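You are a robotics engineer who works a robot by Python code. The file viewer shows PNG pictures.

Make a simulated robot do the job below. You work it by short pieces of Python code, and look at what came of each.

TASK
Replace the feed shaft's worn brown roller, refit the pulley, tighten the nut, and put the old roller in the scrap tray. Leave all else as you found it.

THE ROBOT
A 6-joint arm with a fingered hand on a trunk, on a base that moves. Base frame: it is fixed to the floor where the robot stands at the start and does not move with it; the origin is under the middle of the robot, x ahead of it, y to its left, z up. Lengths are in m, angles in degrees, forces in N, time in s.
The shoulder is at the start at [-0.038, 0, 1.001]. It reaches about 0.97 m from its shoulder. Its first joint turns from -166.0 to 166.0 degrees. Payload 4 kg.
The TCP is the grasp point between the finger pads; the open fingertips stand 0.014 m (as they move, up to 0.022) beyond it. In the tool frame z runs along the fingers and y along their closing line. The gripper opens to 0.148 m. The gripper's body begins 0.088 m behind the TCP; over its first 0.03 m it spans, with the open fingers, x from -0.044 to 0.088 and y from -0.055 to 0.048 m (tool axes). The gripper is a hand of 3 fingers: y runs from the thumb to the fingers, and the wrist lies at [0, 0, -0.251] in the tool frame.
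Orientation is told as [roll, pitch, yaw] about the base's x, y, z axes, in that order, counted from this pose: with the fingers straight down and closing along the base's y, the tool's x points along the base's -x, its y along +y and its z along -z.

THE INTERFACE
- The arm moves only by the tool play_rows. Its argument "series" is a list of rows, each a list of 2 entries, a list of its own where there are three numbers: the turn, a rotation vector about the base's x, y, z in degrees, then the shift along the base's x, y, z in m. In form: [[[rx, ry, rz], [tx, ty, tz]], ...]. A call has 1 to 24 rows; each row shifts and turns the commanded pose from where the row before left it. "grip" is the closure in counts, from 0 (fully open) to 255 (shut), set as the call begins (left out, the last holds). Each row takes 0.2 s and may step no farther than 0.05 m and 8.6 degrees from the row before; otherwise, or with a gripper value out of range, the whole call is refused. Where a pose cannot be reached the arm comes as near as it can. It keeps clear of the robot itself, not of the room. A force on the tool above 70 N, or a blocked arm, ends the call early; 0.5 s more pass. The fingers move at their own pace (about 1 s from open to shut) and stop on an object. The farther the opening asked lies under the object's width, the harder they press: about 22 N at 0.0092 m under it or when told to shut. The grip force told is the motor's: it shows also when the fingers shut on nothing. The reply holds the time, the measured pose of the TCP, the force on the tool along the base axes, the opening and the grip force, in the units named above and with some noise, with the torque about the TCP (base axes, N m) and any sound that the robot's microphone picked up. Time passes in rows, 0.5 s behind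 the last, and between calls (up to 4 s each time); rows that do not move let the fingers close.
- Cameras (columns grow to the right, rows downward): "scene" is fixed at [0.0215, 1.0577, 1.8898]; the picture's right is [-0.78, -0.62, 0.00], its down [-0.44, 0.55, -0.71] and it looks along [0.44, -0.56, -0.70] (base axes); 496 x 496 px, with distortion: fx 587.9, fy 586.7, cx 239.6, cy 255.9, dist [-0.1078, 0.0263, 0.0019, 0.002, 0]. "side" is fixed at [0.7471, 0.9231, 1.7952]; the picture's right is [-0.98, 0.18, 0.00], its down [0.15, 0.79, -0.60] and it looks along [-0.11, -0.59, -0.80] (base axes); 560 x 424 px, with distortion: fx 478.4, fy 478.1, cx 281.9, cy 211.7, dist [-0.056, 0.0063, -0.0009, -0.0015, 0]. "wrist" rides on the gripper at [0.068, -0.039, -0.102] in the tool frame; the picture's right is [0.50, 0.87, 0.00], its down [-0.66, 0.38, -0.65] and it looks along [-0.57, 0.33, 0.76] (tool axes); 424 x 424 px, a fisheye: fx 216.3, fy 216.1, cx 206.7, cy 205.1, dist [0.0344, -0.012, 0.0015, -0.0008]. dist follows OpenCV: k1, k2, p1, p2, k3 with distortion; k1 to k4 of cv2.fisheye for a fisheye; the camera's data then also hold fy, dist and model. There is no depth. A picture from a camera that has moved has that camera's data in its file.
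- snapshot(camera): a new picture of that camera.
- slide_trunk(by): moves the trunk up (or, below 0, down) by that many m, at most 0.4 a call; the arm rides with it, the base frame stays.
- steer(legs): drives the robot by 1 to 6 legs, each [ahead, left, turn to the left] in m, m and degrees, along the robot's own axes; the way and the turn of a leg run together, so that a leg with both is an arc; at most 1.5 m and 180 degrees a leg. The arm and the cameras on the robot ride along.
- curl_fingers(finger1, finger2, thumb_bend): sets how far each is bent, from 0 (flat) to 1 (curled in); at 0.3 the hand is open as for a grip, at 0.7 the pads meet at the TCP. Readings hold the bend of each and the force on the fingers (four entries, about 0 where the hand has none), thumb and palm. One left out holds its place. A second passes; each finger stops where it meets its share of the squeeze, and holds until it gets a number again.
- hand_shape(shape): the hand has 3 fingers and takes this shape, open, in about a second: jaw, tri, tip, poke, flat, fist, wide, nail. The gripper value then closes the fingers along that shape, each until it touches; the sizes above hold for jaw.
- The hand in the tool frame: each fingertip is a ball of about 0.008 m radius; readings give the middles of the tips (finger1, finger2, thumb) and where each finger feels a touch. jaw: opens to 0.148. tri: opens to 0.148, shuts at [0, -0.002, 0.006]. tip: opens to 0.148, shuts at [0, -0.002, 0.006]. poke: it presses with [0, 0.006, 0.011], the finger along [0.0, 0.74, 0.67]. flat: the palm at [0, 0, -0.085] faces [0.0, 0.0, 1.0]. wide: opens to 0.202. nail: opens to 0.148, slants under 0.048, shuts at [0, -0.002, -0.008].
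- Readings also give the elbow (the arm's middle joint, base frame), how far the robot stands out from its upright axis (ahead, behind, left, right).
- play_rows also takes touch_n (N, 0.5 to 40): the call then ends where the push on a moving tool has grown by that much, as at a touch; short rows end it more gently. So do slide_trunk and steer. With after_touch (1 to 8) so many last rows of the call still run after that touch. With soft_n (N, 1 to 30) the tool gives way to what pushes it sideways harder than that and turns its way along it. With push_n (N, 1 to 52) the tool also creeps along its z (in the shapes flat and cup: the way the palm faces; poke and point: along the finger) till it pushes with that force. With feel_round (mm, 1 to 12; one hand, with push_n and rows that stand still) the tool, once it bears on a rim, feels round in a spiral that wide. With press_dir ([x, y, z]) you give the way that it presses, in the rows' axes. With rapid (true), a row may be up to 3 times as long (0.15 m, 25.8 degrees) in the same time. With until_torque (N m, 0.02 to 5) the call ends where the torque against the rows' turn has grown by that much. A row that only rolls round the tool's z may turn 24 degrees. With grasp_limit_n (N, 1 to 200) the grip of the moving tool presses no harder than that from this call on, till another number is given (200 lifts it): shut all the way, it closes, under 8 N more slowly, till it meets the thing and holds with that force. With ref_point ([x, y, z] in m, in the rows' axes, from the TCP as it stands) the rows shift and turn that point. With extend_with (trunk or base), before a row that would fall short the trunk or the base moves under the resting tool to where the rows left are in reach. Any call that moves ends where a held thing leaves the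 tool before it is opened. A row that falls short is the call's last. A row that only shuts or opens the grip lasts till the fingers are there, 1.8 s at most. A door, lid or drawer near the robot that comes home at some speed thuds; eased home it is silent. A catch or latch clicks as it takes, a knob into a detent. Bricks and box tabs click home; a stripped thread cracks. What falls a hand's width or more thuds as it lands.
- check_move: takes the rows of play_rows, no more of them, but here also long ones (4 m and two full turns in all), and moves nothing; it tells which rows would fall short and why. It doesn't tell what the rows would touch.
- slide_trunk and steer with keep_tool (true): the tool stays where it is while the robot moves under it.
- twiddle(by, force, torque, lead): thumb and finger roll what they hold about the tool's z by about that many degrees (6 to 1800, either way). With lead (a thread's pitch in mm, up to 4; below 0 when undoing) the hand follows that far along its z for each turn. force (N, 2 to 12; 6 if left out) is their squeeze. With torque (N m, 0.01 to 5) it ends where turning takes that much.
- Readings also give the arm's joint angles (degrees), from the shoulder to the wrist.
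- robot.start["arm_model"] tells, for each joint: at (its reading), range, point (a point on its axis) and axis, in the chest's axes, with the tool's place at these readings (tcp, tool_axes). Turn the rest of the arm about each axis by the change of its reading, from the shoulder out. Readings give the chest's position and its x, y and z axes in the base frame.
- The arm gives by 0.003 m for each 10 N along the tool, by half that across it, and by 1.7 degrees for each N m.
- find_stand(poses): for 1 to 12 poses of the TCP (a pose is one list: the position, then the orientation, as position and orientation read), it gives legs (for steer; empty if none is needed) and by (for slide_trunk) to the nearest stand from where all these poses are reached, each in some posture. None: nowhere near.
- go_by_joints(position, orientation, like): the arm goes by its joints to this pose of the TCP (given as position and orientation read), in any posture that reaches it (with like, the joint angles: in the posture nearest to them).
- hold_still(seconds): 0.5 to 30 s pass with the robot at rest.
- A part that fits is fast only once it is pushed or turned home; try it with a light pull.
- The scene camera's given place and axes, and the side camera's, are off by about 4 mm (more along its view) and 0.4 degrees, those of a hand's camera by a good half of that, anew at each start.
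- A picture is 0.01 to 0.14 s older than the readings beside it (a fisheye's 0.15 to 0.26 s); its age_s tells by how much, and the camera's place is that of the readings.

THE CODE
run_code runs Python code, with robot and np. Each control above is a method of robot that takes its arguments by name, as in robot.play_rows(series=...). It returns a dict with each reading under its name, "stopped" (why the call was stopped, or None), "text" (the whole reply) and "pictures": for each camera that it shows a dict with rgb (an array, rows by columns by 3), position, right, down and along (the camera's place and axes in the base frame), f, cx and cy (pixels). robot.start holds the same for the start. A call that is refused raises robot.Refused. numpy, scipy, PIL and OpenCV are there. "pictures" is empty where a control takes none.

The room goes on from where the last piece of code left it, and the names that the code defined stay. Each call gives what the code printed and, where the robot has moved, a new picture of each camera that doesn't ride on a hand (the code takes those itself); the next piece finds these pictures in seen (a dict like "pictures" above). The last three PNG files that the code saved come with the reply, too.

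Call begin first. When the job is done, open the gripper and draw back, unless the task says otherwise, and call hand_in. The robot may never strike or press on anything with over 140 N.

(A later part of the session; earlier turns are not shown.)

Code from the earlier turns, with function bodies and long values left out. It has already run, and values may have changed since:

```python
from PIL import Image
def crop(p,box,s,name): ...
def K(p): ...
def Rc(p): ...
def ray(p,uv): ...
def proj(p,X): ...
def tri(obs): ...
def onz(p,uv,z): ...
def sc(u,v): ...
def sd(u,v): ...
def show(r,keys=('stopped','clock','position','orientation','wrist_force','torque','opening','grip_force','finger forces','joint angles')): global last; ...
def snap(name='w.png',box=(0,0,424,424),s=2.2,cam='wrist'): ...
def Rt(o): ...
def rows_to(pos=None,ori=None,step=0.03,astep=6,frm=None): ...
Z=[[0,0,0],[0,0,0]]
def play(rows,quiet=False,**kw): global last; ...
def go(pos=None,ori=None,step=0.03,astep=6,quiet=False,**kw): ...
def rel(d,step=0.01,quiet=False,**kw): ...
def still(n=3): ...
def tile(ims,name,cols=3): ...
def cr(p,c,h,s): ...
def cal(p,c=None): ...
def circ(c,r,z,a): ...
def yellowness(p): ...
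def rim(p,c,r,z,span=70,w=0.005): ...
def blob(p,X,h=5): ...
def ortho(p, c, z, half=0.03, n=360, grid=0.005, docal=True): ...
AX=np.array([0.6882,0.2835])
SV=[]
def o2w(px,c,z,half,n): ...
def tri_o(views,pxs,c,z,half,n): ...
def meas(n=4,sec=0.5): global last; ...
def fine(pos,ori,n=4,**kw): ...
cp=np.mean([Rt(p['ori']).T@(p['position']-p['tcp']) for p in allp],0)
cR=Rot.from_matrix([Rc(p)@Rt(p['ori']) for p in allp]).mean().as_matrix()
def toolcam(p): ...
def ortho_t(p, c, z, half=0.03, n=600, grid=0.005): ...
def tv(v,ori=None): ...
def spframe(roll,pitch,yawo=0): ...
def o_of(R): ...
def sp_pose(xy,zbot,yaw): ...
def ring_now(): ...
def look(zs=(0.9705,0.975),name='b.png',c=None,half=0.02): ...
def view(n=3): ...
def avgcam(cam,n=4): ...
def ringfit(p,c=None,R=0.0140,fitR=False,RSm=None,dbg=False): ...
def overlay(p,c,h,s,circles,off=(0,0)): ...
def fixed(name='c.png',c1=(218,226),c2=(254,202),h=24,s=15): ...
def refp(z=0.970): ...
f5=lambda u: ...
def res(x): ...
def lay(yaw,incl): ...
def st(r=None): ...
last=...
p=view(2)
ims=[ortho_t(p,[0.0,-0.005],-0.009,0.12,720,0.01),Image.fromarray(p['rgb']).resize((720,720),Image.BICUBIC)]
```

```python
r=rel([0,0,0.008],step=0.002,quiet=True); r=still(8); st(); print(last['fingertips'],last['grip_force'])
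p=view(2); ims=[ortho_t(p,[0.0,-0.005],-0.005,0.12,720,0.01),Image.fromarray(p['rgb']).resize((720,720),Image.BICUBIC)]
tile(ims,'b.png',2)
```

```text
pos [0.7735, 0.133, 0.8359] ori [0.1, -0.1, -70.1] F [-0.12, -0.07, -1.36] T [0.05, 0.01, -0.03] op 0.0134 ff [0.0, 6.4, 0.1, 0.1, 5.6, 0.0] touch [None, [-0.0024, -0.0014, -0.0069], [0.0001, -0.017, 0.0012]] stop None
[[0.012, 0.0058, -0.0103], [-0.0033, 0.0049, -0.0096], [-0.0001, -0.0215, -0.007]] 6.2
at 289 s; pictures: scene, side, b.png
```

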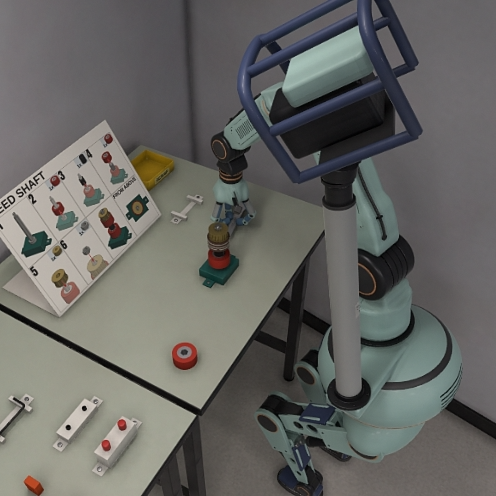

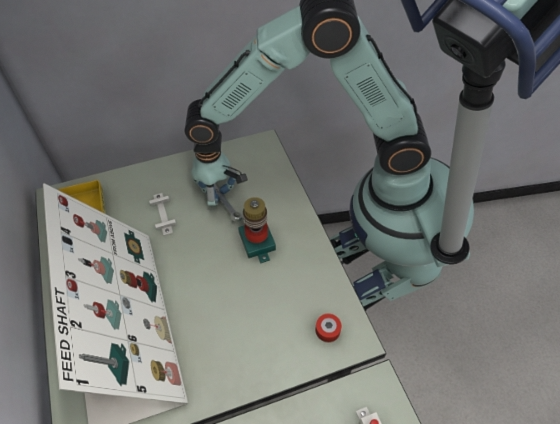

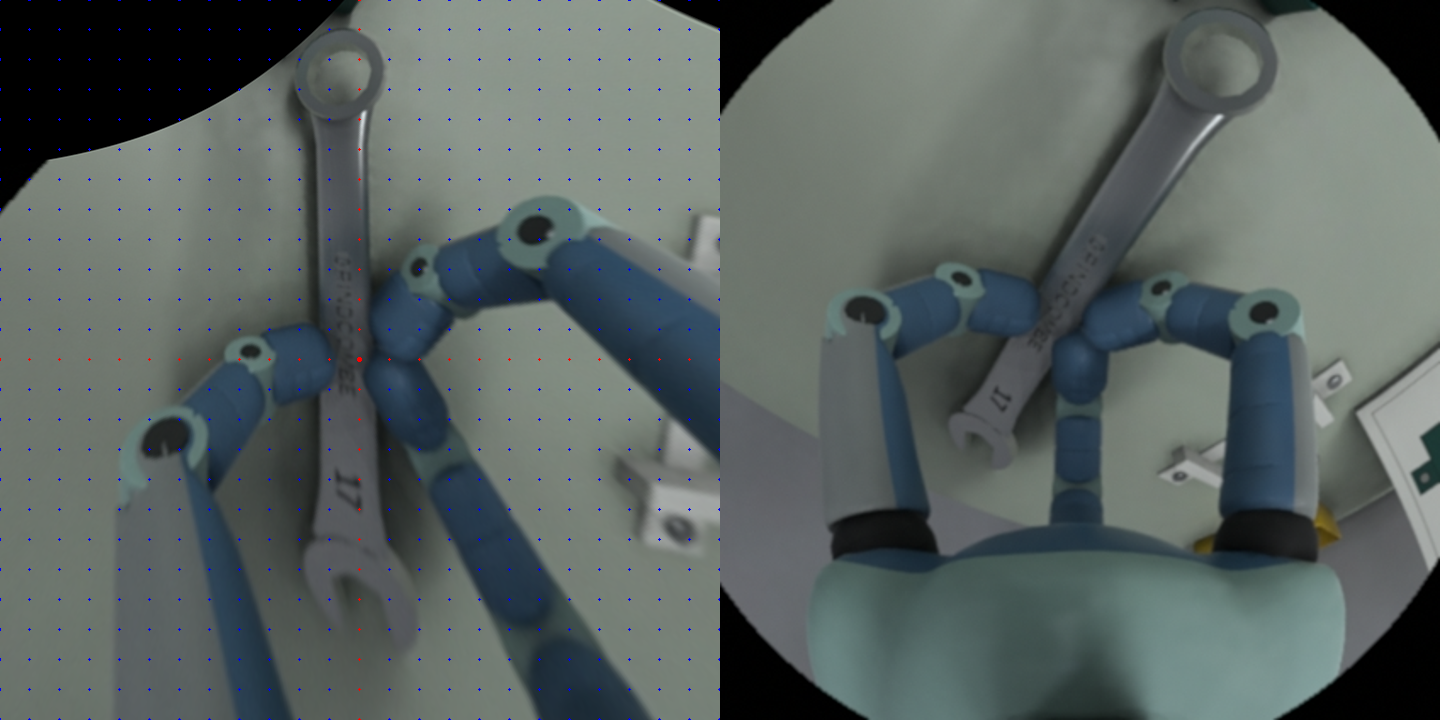

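```python
r=rel([0,0,0.024],step=0.003,quiet=True); r=still(4); st()
p=view(2); ims=[ortho_t(p,[0.0,-0.005],-0.005,0.12,720,0.01),Image.fromarray(p['rgb']).resize((720,720),Image.BICUBIC)]
tile(ims,'b.png',2)
fixed('c.png',(215,215),(215,200),40,9)
```

```text
pos [0.7723, 0.1328, 0.8589] ori [0.1, -0.1, -70.1] F [-0.08, -0.11, -1.41] T [0.0, -0.03, 0.0] op 0.0134 ff [0.0, 6.6, 0.1, 0.1, 5.6, 0.0] touch [None, [-0.0016, 0.0002, -0.006], [-0.0003, -0.0164, 0.0002]] stop None
at 292 s; pictures: scene, side, b.png, c.png
```

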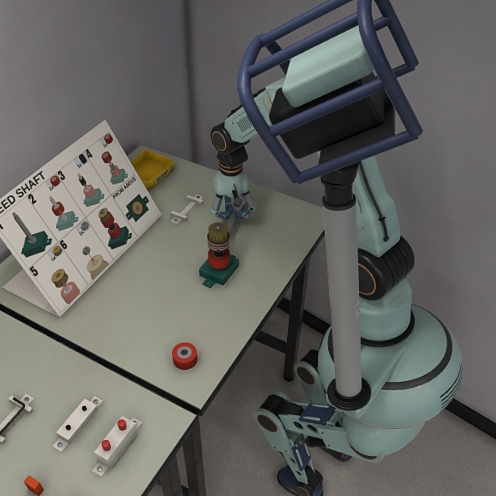

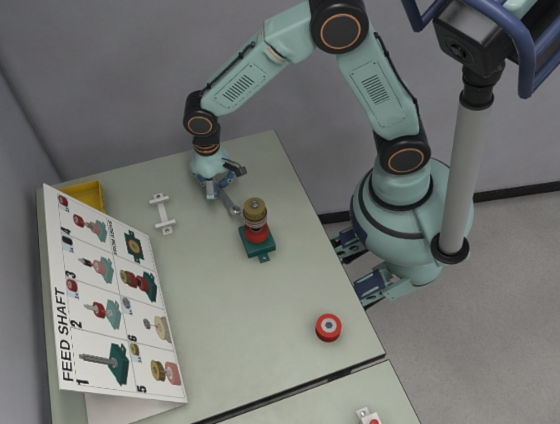

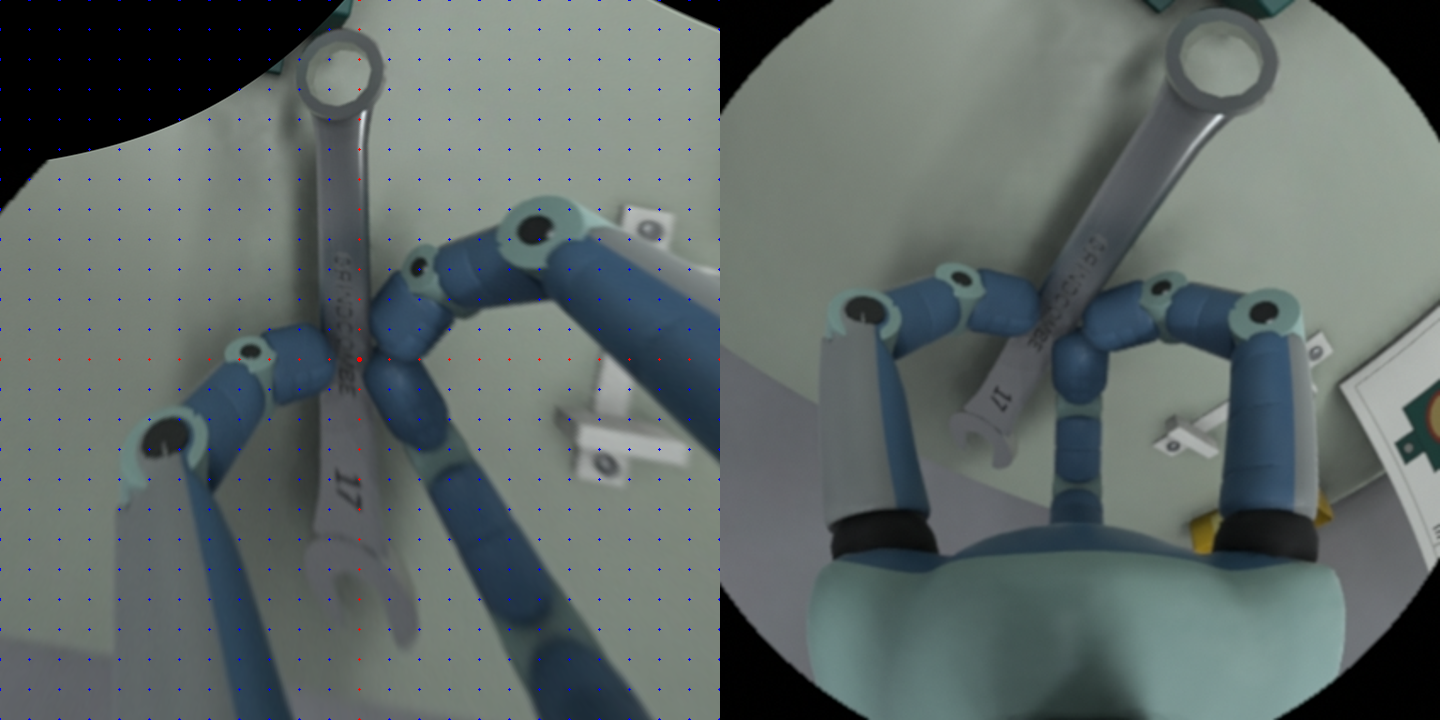

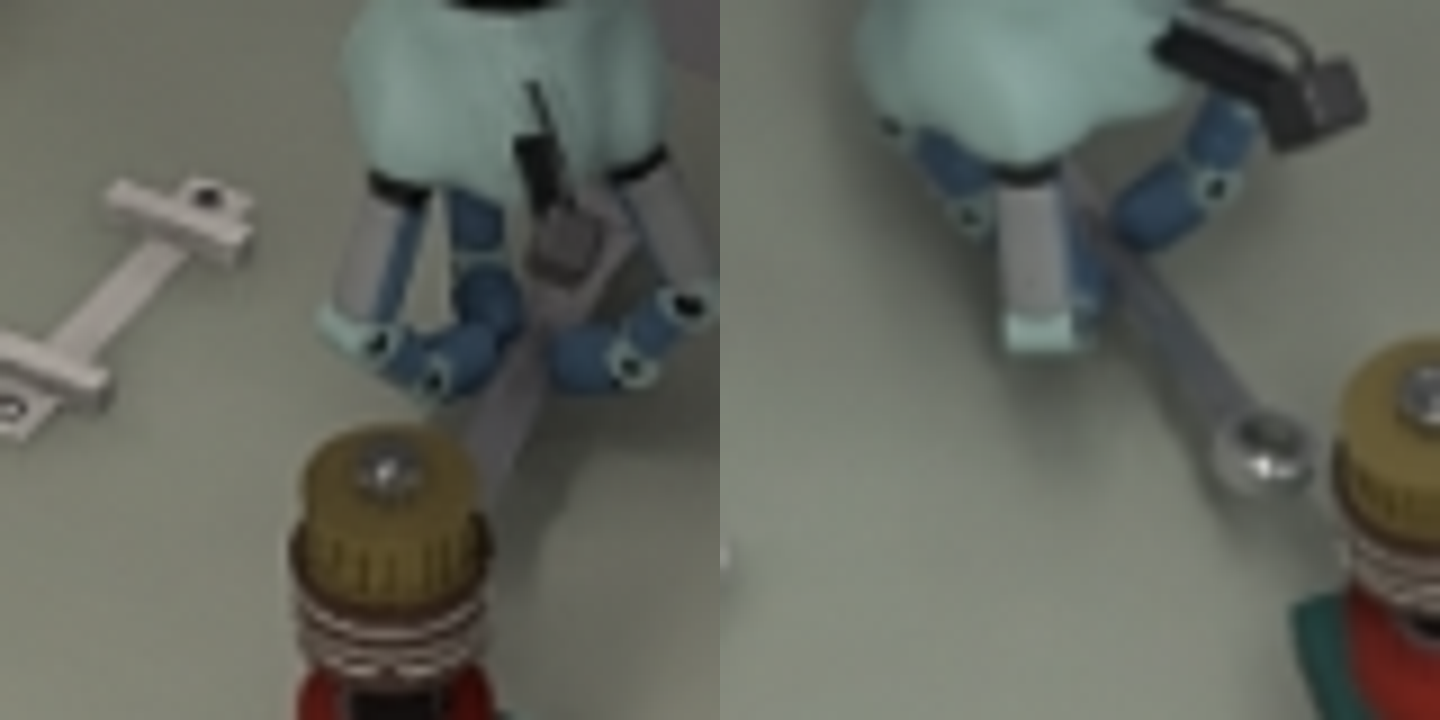

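```python
ori=[0,0,-83.5]; R=Rt(ori); pos=np.array([0.909,0.156,0.868])-R@np.array([0,-0.009,0])
go([0.80,0.14,0.868],ori,step=0.008,astep=2,quiet=True)
go(pos,ori,step=0.008,astep=2,quiet=True); st(still(3))
p=view(2); ims=[ortho(p,[0.905,0.17],0.873,0.11,720,0.01)]
rel([0,0,-0.02],step=0.002,touch_n=2,quiet=True); st()
for i in range(9):
    r=rel([0,0,-0.002],step=0.001,touch_n=2,quiet=True); s_=r['stopped']; r=still(5); st()
    if s_ or r['mean force'][2]>-0.1: break
p=view(2); ims.append(ortho(p,[0.905,0.17],0.840,0.11,720,0.01)); tile(ims,'b.png',2)
```

```text
pos [0.9175, 0.1576, 0.869] ori [0.0, 0.1, -83.8] F [0.27, -0.03, -1.44] T [-0.01, -0.02, 0.02] op 0.0133 ff [0.2, 6.5, 0.0, 0.0, 5.7, 0.1] touch [None, [-0.0004, -0.0008, -0.0071], [-0.0004, -0.0173, 0.0016]] stop None
pos [0.9184, 0.1572, 0.8485] ori [0.0, 0.1, -83.8] F [-0.2, -0.8, -1.2] T [0.02, -0.02, 0.02] op 0.0133 ff [0.0, 6.4, 0.1, 0.0, 5.7, 0.0] touch [None, [-0.0009, -0.0016, -0.0062], [0.0004, -0.0174, 0.0015]] stop None
pos [0.9169, 0.1585, 0.8469] ori [0.0, 0.0, -83.8] F [0.18, -0.07, -1.27] T [0.0, -0.03, 0.01] op 0.0133 ff [0.0, 6.4, 0.0, 0.0, 5.6, 0.0] touch [None, [-0.0009, -0.0008, -0.0069], [0.0005, -0.0175, 0.0006]] stop None
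pos [0.9168, 0.1578, 0.8444] ori [0.0, 0.0, -83.8] F [0.14, -0.23, -1.4] T [0.0, 0.02, 0.02] op 0.0133 ff [0.0, 6.5, 0.0, 0.0, 5.7, 0.0] touch [None, [-0.001, -0.0009, -0.0076], [0.0003, -0.0169, 0.0016]] stop None
pos [0.9191, 0.1571, 0.8422] ori [0.0, 0.0, -83.8] F [-0.04, -0.09, -1.25] T [0.01, -0.03, -0.05] op 0.0133 ff [0.0, 6.5, 0.0, 0.0, 5.7, 0.1] touch [None, [-0.0014, -0.001, -0.0067], [-0.0002, -0.017, 0.002]] stop None
pos [0.9174, 0.1578, 0.8411] ori [0.0, 0.0, -83.8] F [0.11, -0.17, -1.41] T [0.0, -0.01, 0.03] op 0.0132 ff [0.0, 6.5, 0.0, 0.1, 5.7, 0.0] touch [None, [-0.0011, -0.0013, -0.0067], [0.0006, -0.0163, 0.002]] stop None
pos [0.9167, 0.1577, 0.8372] ori [-0.1, 0.0, -83.8] F [-0.07, 0.03, -1.06] T [-0.05, -0.03, 0.01] op 0.0133 ff [0.0, 6.9, 0.1, 0.0, 5.7, 0.1] touch [None, [-0.0005, -0.001, -0.0071], [0.0008, -0.0163, 0.0009]] stop None
pos [0.9169, 0.1576, 0.8374] ori [-0.1, 0.0, -83.8] F [0.27, 0.03, -0.7] T [-0.02, 0.01, 0.04] op 0.0133 ff [0.0, 7.4, 0.1, 0.0, 5.7, 0.0] touch [None, [-0.0007, -0.0006, -0.0064], [0.0011, -0.0174, 0.0008]] stop None
{'stopped': "stopped in row 2: the force on the tool changed by as much as was asked; the commanded pose now lies on the row's line, as far along as the tool got", 'clock': 312.3, 'position': [0.9168, 0.1574, 0.8348], 'orientation': [-0.1, 0.0, -83.7], 'wrist_force': [0.9, -0.6, 0.7], 'torque': [-0.01, 0.01, 0.01], 'opening': 0.0133, 'grip_force': 6.1, 'finger forces': [0.0, 7.9, 0.0, 0.0, 5.8, 0.0], 'joint angles': [3.2, 32.1, 0.0, 80.5, 0.8, 56.2, -9.9]}
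pos [0.9168, 0.1574, 0.8348] ori [-0.1, 0.0, -83.8] F [0.41, 0.43, 0.21] T [0.02, 0.03, 0.02] op 0.0133 ff [0.0, 7.9, 0.0, 0.1, 5.9, 0.0] touch [None, [-0.0011, -0.0006, -0.0063], [0.0009, -0.0168, 0.0005]] stop None
at 313 s; pictures: scene, side, b.png
```

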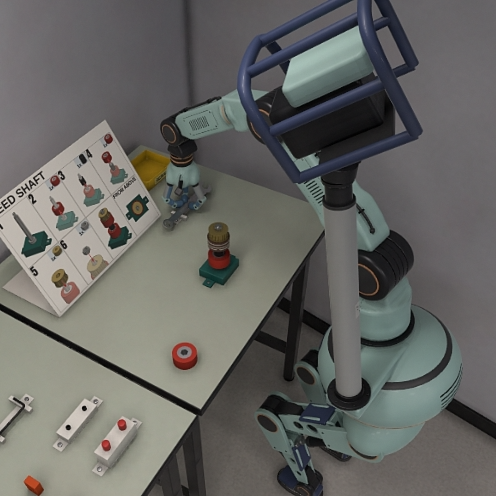

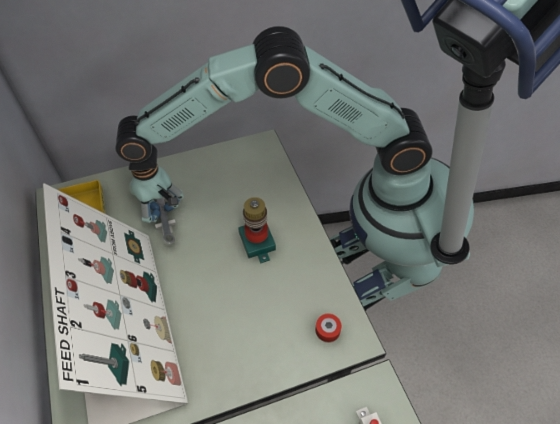

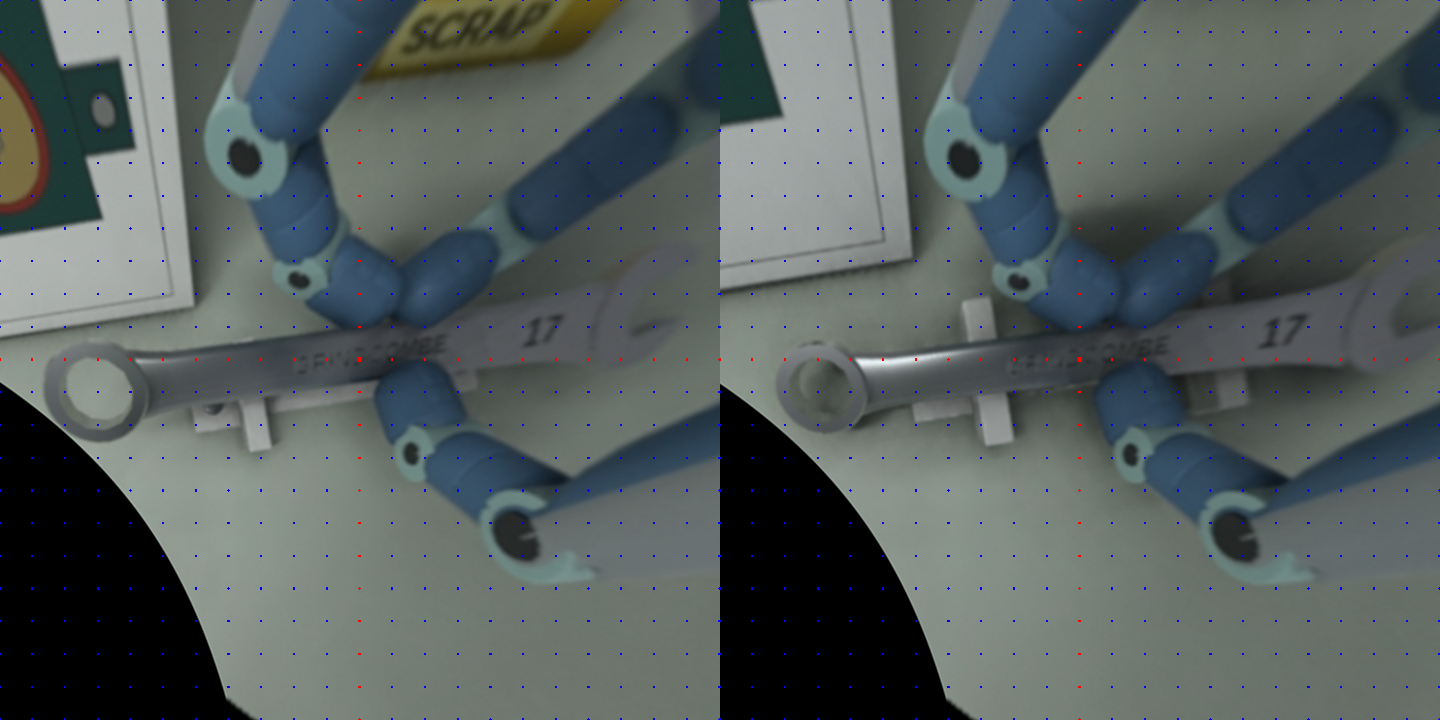

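```python
r=play([Z]*5,grip=205,quiet=True); st(); print(last['fingertips'])
r=play([Z]*4,grip=180,quiet=True); st(); print(last['fingertips'])
r=rel([0,0,0.012],step=0.002,quiet=True); st()
r=rel([0,0,0.02],step=0.005,quiet=True); st(still(3))
p=view(3)
tile([ortho(SV[5],[0.905,0.17],0.838,0.11,720,0.01),ortho(p,[0.905,0.17],0.838,0.11,720,0.01)],'a.png',2)
```

```text
pos [0.9168, 0.1574, 0.8347] ori [-0.1, 0.0, -83.8] F [0.12, 0.24, 0.01] T [0.02, 0.02, -0.02] op 0.0288 ff [0.1, 0.1, 0.0, 0.1, 0.1, 0.0] touch None stop None
[[0.0198, 0.0102, -0.0081], [-0.0198, 0.0104, -0.0077], [-0.0006, -0.0235, -0.0079]]
pos [0.9168, 0.1574, 0.8347] ori [-0.1, 0.0, -83.8] F [-0.08, -0.06, -0.05] T [0.0, 0.03, -0.01] op 0.0411 ff [0.0, 0.1, 0.0, 0.0, 0.0, 0.1] touch None stop None
[[0.0249, 0.0138, -0.0081], [-0.0259, 0.015, -0.0079], [0.0001, -0.0294, -0.0081]]
pos [0.9176, 0.1581, 0.847] ori [0.0, 0.0, -83.8] F [-0.1, 0.1, -0.1] T [0.02, 0.01, -0.01] op 0.0411 ff [0.0, 0.0, 0.0, 0.0, 0.1, 0.1] touch None stop None
pos [0.9167, 0.1564, 0.8674] ori [-0.1, 0.0, -83.8] F [0.06, 0.03, -0.14] T [0.02, 0.01, -0.01] op 0.0411 ff [0.0, 0.0, 0.1, 0.0, 0.0, 0.1] touch None stop None
at 320 s; pictures: scene, side, a.png
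```

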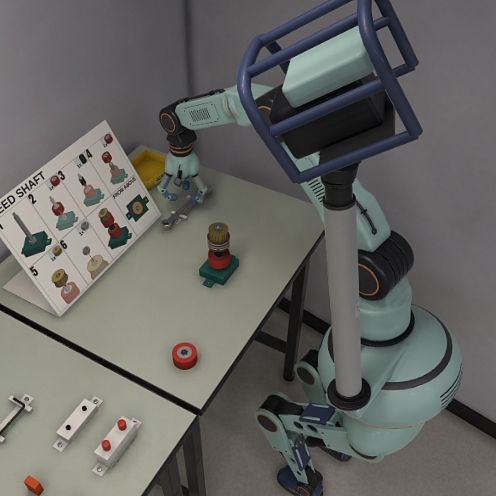

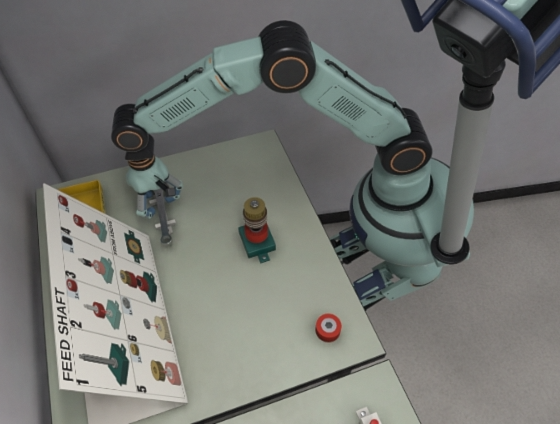

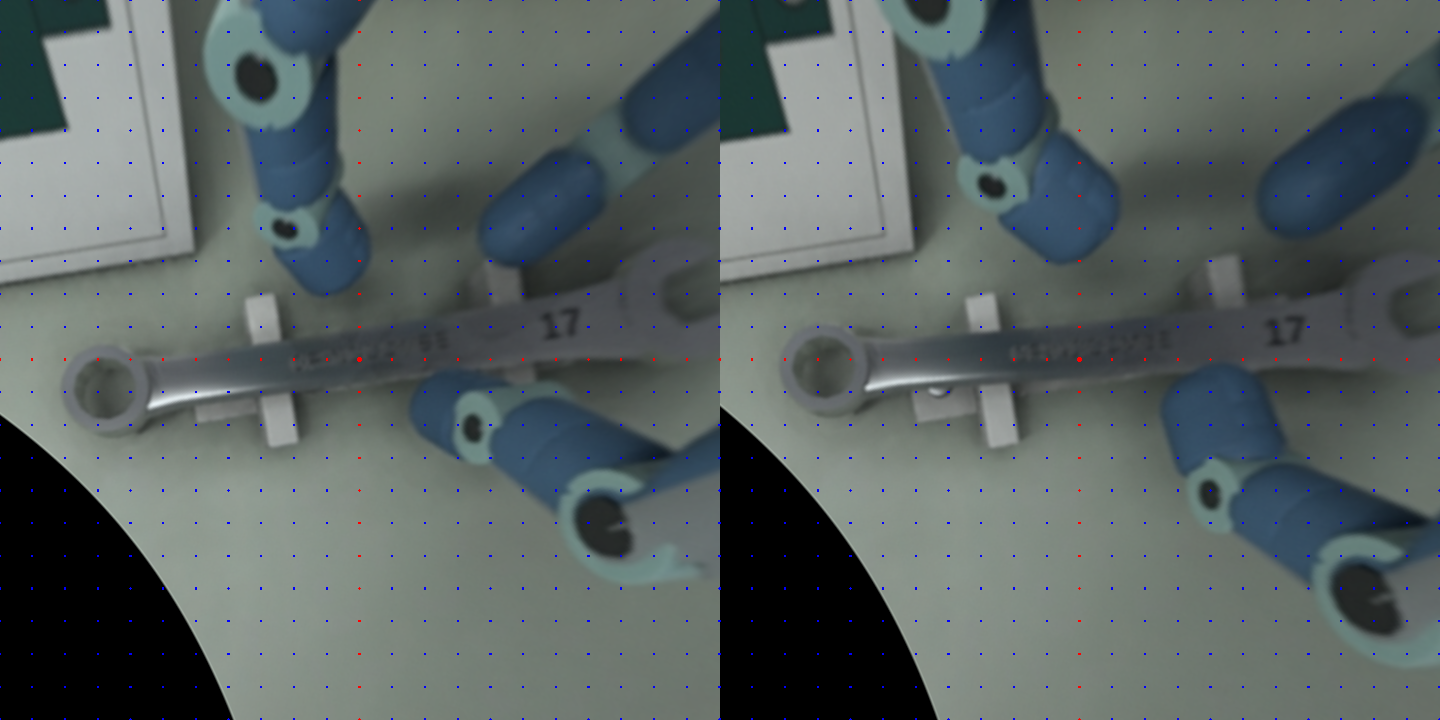

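```python
go([0.88,0.17,0.98],[0,0,-81],quiet=True)
go([0.75,0.24,1.04],[0,0,-81],quiet=True)
last=robot.hand_shape(shape='tip')
go([*AX,1.005],[0,0,-51],quiet=True,grip=205,grasp_limit_n=200); st(still(4)); print(last['fingertips'])
p=view(3)
def campose(p):
    q=Rc(p); R=q.T@cR; return np.array(p['position'])-R@cp, o_of(R)
print(campose(p))
tile([ortho_t(p,[0,0],last['position'][2]-0.9705,0.03,720,0.005),ortho(p,AX,0.9705,0.03,720,0.005)],'a.png',2)
```

```text
pos [0.6885, 0.2834, 1.0046] ori [-0.2, 0.1, -51.1] F [0.1, 0.12, 0.14] T [0.0, -0.01, 0.02] op 0.0271 ff [0.0, 0.0, 0.1, 0.1, 0.0, 0.0] touch None stop None
[[0.0188, 0.0104, 0.0059], [-0.0178, 0.0112, 0.0064], [0.0008, -0.0216, 0.0061]]
(array([0.6877, 0.2832, 1.0041]), array([ -0.103 ,   0.1337, -51.0202]))
at 327 s; pictures: scene, side, a.png
```

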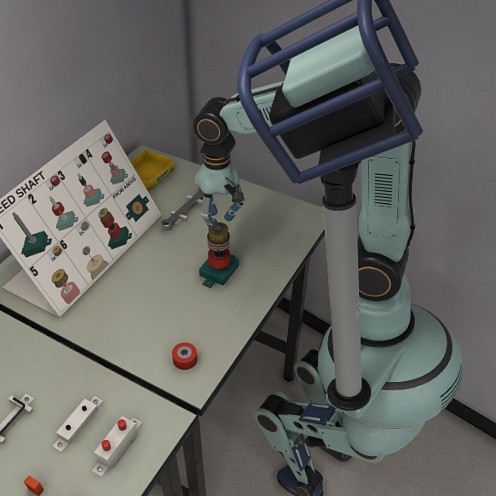

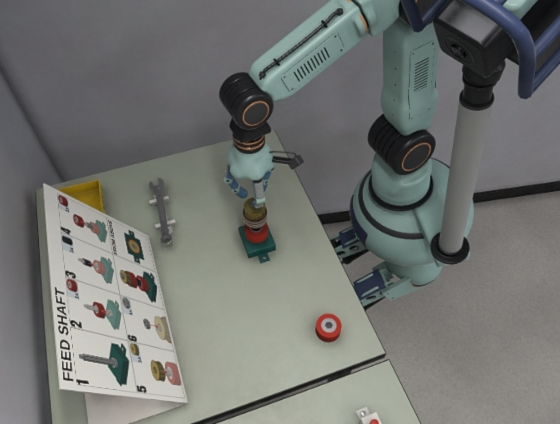

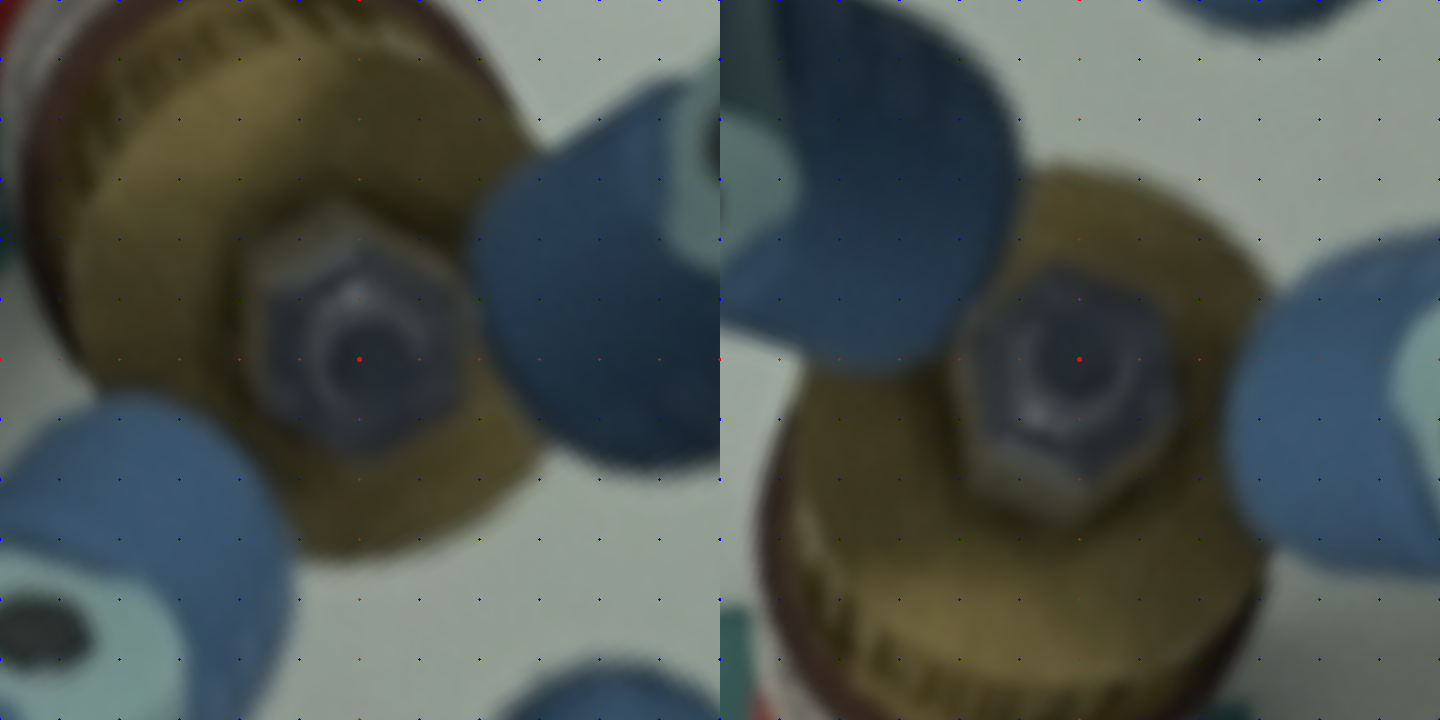

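```python
rel([0,0,-0.02],step=0.005,grip=212,quiet=True)
r=rel([0,0,-0.014],step=0.001,touch_n=2.5,quiet=True); st(still(4)); print(last['fingertips'])
print(campose(view(1)))
r=play([Z]*8,grip=255,grasp_limit_n=8,quiet=True); st(still(4)); print(last['fingertips'],last['grip_force'])
p=view(3); print(campose(p))
tile([cr(p,(207,205),60,6),ortho(p,AX,0.9705,0.03,720,0.005)],'a.png',2)
```

```text
{'stopped': "stopped in row 9: the force on the tool changed by as much as was asked; the commanded pose now lies on the row's line, as far along as the tool got", 'clock': 330.2, 'position': [0.6886, 0.2828, 0.9779], 'orientation': [-0.2, 0.1, -51.1], 'wrist_force': [0.8, -1.1, 2.0], 'torque': [0.01, -0.01, 0.02], 'opening': 0.0255, 'grip_force': 0.1, 'finger forces': [0.4, 0.0, 0.0, 0.0, 0.1, 0.0], 'joint angles': [-16.7, -7.9, 0.0, 117.7, -3.6, 59.5, -20.7]}
pos [0.6887, 0.2828, 0.9779] ori [-0.2, 0.1, -51.1] F [0.1, -0.05, 0.23] T [0.03, -0.02, 0.01] op 0.0259 ff [0.2, 0.0, 0.0, 0.0, 0.0, 0.0] touch None stop None
[[0.0176, 0.0103, 0.006], [-0.0182, 0.0107, 0.0062], [-0.0004, -0.0213, 0.0068]]
(array([0.6876, 0.2821, 0.9776]), array([ -0.1052,   0.1199, -51.1085]))
pos [0.6886, 0.2829, 0.978] ori [-0.2, 0.1, -51.1] F [-0.42, 0.55, 0.37] T [0.02, 0.0, -0.01] op 0.0133 ff [7.4, 6.3, 0.1, 0.0, 7.1, 0.0] touch [[0.0083, 0.0053, 0.0072], [-0.0066, 0.0035, 0.0068], [0.0003, -0.0079, 0.0075]] stop None
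[[0.0132, 0.0071, 0.0058], [-0.0122, 0.0067, 0.0048], [-0.0003, -0.0125, 0.0058]] 7.5
(array([0.6875, 0.2822, 0.9777]), array([ -0.1104,   0.1217, -51.1102]))
at 334 s; pictures: scene, side, a.png
```

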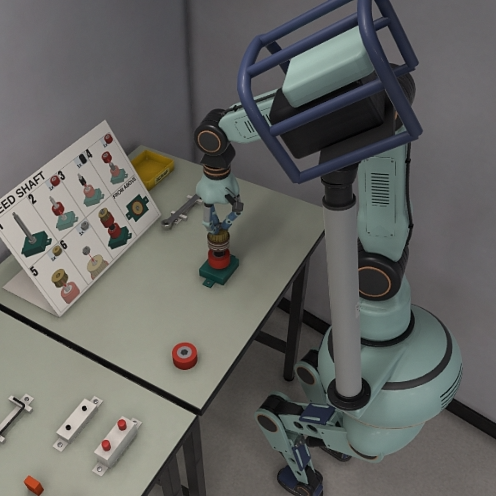

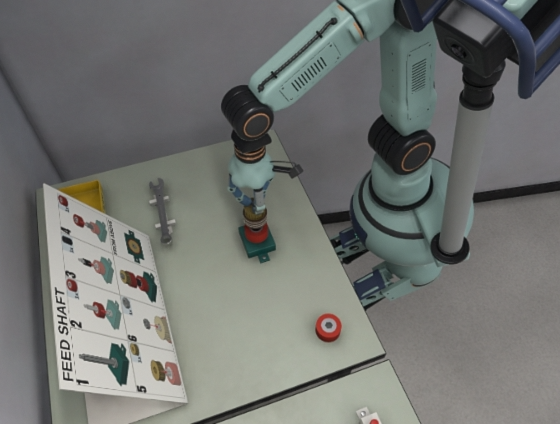

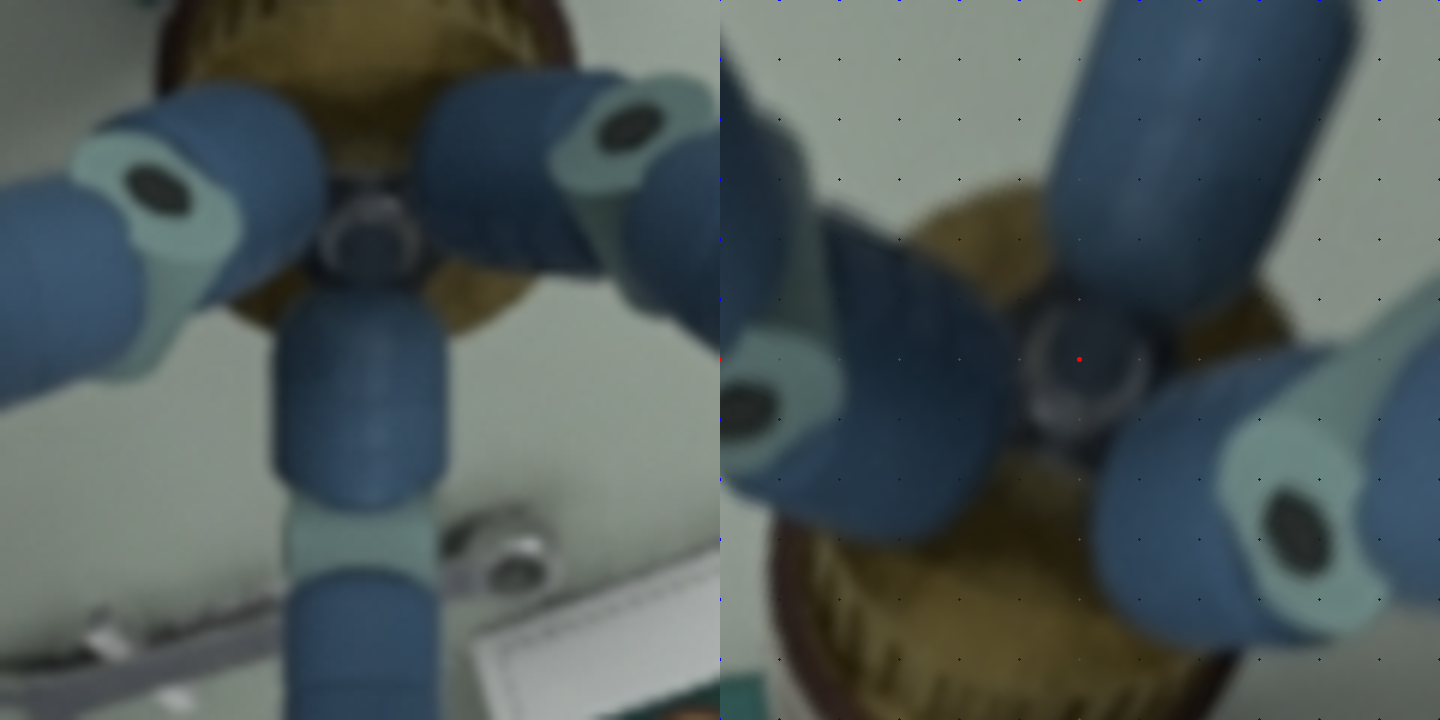

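```python
r=play([Z]*4,grip=212,quiet=True)
rel([0,0,-0.0012],quiet=True)
r=play([Z]*8,grip=255,grasp_limit_n=18,quiet=True); st(still(3)); print(last['fingertips'],last['grip_force'])
for i in range(4):
    r=play([[[0,0,2],[0,0,0]]]*3,until_torque=0.3,quiet=True); st(); print(last['fingertips'])
    if r['stopped']: break
p=view(3)
tile([cr(p,(207,205),60,6),ortho(p,AX,0.9705,0.03,720,0.005)],'a.png',2)
```

```text
pos [0.6878, 0.283, 0.9798] ori [0.1, 0.2, -51.0] F [0.91, 0.72, 9.39] T [-0.01, 0.0, 0.03] op 0.0146 ff [19.7, 18.2, 0.1, 0.1, 19.1, 0.0] touch [[0.0093, 0.0041, 0.011], [-0.0075, 0.0015, 0.0111], [-0.0002, -0.0075, 0.011]] stop None
[[0.0091, 0.005, 0.0028], [-0.0075, 0.0048, 0.0025], [-0.0001, -0.0071, 0.0019]] 17.9
pos [0.6873, 0.2835, 0.9801] ori [0.2, 0.0, -45.4] F [1.5, 0.8, 10.9] T [0.0, -0.02, -0.19] op 0.0143 ff [14.6, 20.1, 0.0, 0.0, 20.9, 0.1] touch [[0.0092, 0.0027, 0.0126], [-0.0059, 0.0056, 0.0106], [-0.0035, -0.0083, 0.0112]] stop None
[[0.0095, 0.0055, 0.0027], [-0.0092, 0.004, 0.0025], [0.0, -0.0082, 0.0031]]
pos [0.6878, 0.2824, 0.982] ori [0.2, 0.2, -39.5] F [-1.5, 2.9, 10.4] T [-0.01, 0.0, -0.21] op 0.0137 ff [13.8, 18.5, 0.0, 0.0, 22.5, 0.0] touch [[0.009, 0.0032, 0.0117], [-0.0072, 0.0053, 0.0124], [-0.0021, -0.0089, 0.0111]] stop None
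[[0.0078, 0.0071, 0.004], [-0.0096, 0.0031, 0.0037], [0.0, -0.0082, 0.0031]]
pos [0.6877, 0.2823, 0.9821] ori [-0.1, 0.2, -33.5] F [-2.8, 3.5, 13.7] T [-0.03, 0.04, -0.17] op 0.0136 ff [14.3, 17.6, 0.1, 0.0, 23.6, 0.0] touch [[0.0091, 0.0046, 0.0118], [-0.0078, 0.0044, 0.0123], [-0.0014, -0.0094, 0.0119]] stop None
[[0.0076, 0.0083, 0.004], [-0.0104, 0.0029, 0.0037], [0.0003, -0.0091, 0.0032]]
pos [0.6875, 0.2822, 0.9822] ori [0.1, 0.0, -27.4] F [-3.0, 1.8, 12.6] T [0.01, -0.01, -0.16] op 0.0136 ff [14.3, 16.4, 0.0, 0.0, 23.0, 0.0] touch [[0.0082, 0.0047, 0.014], [-0.0077, 0.0048, 0.0118], [-0.0014, -0.0093, 0.0108]] stop None
[[0.0065, 0.0083, 0.0036], [-0.0117, 0.0018, 0.0041], [0.0003, -0.0091, 0.0032]]
at 342 s; pictures: scene, side, a.png
```

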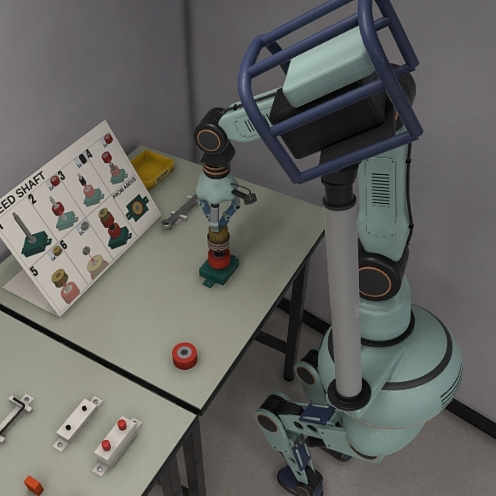

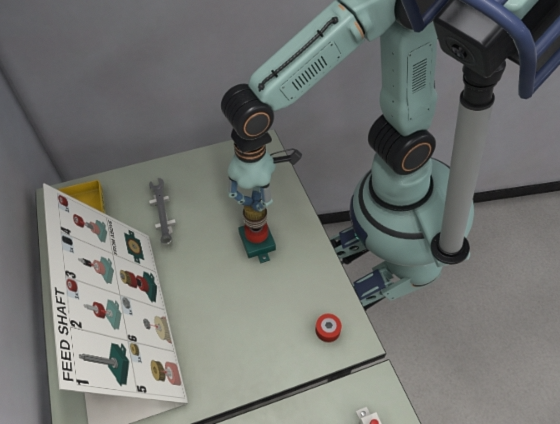

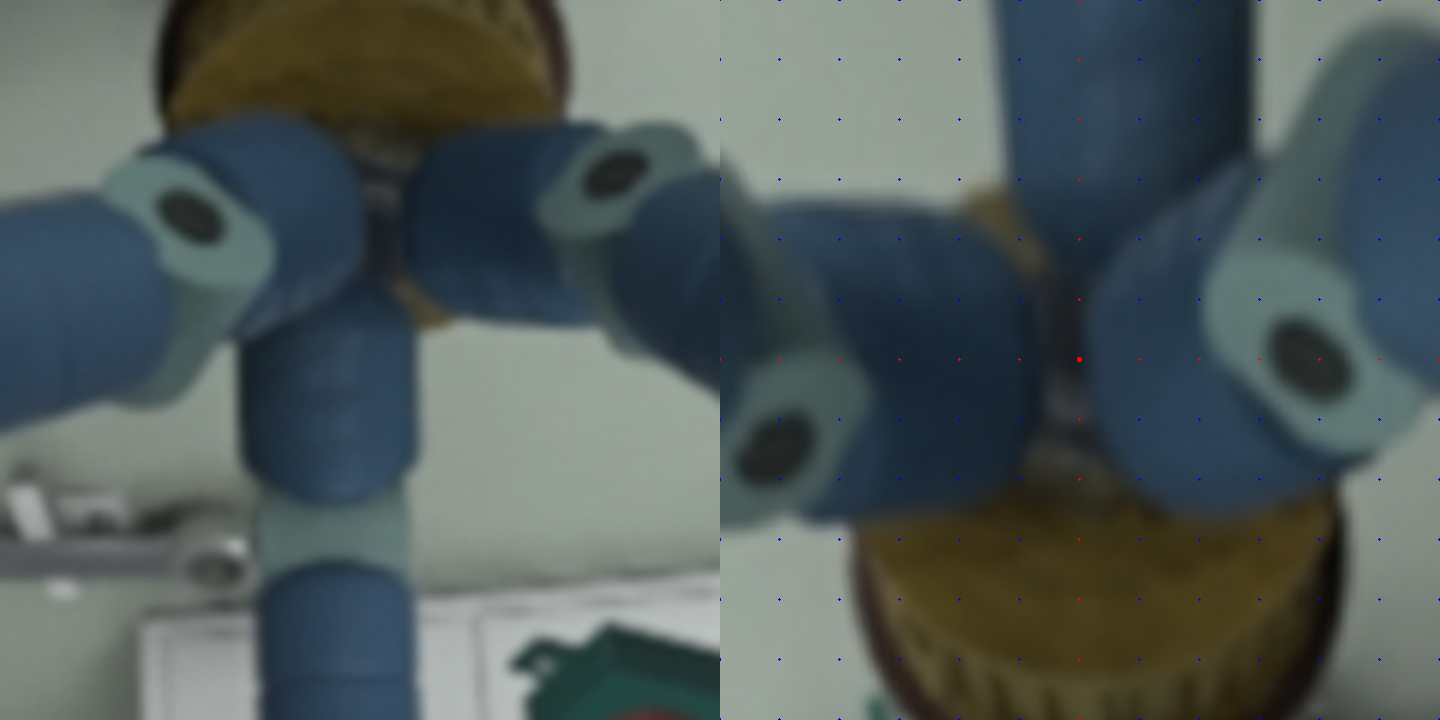

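```python
r=play([Z]*4,grip=190,grasp_limit_n=200,quiet=True)
rel([0,0,0.03],step=0.01,quiet=True); st(still(3))
p=view(3)
tile([ortho(p,AX,0.9705,0.03,720,0.005)],'a.png',1)
```

```text
pos [0.6873, 0.2831, 1.0062] ori [0.2, -0.1, -27.3] F [-0.41, 0.04, 0.11] T [0.01, 0.0, -0.01] op 0.0378 ff [0.0, 0.0, 0.0, 0.1, 0.1, 0.0] touch None stop None
at 346 s; pictures: scene, side, a.png
```

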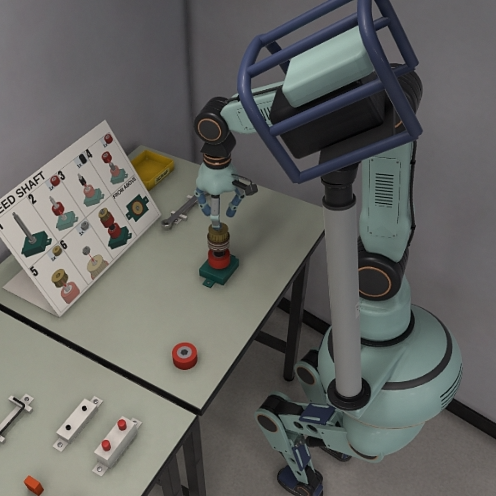

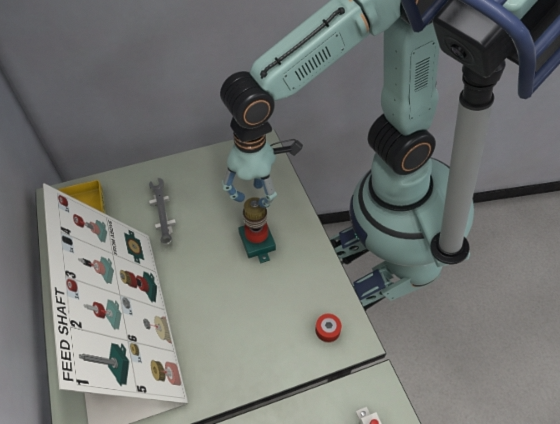

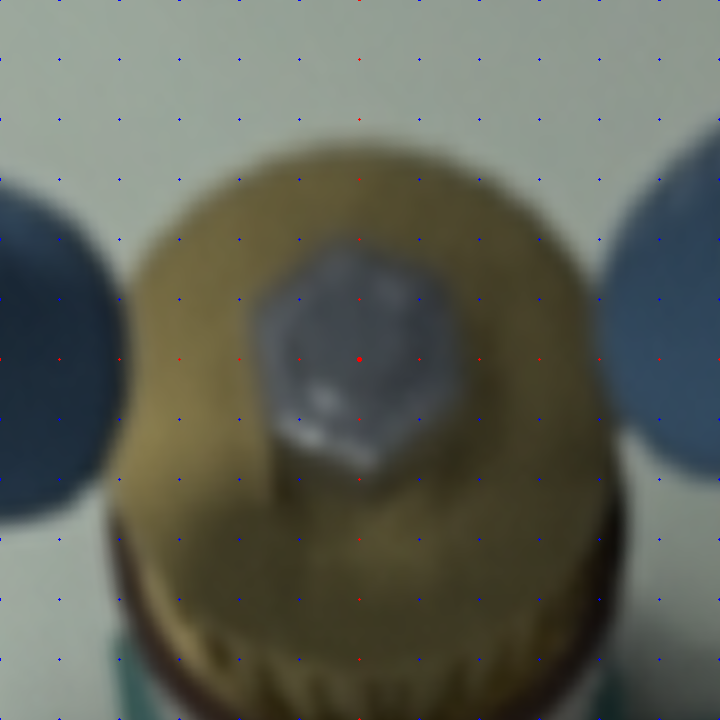

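```python
go([0.75,0.24,1.04],[0,0,-70],quiet=True)
last=robot.hand_shape(shape='jaw')
go([0.88,0.17,0.97],[0,0,-85.4],quiet=True,grip=180)
last=robot.curl_fingers(finger1=0.60,finger2=0.60,thumb_bend=0.57)
print(Rt([0,2,-85.4])[:,0])
go([0.9145,0.157,0.862],[0,2,-85.4],step=0.02,quiet=True); st(still(3))
p=view(3); cpz=campose(p); print(cpz)
tile([ortho(p,[0.905,0.17],0.838,0.11,720,0.01),ortho_t(p,[0.0,-0.005],cpz[0][2]-0.838,0.12,720,0.01)],'a.png',2)
```

```text
[-0.0802  0.9962  0.0349]
pos [0.9119, 0.1585, 0.8612] ori [0.0, 2.0, -85.6] F [0.03, 0.11, -0.27] T [0.0, -0.01, 0.04] op 0.0377 ff [0.0, 0.0, 0.0, 0.0, 0.0, 0.0] touch None stop None
(array([0.9136, 0.158 , 0.8598]), array([ -0.0496,   1.9125, -85.5499]))
at 354 s; pictures: scene, side, a.png
```

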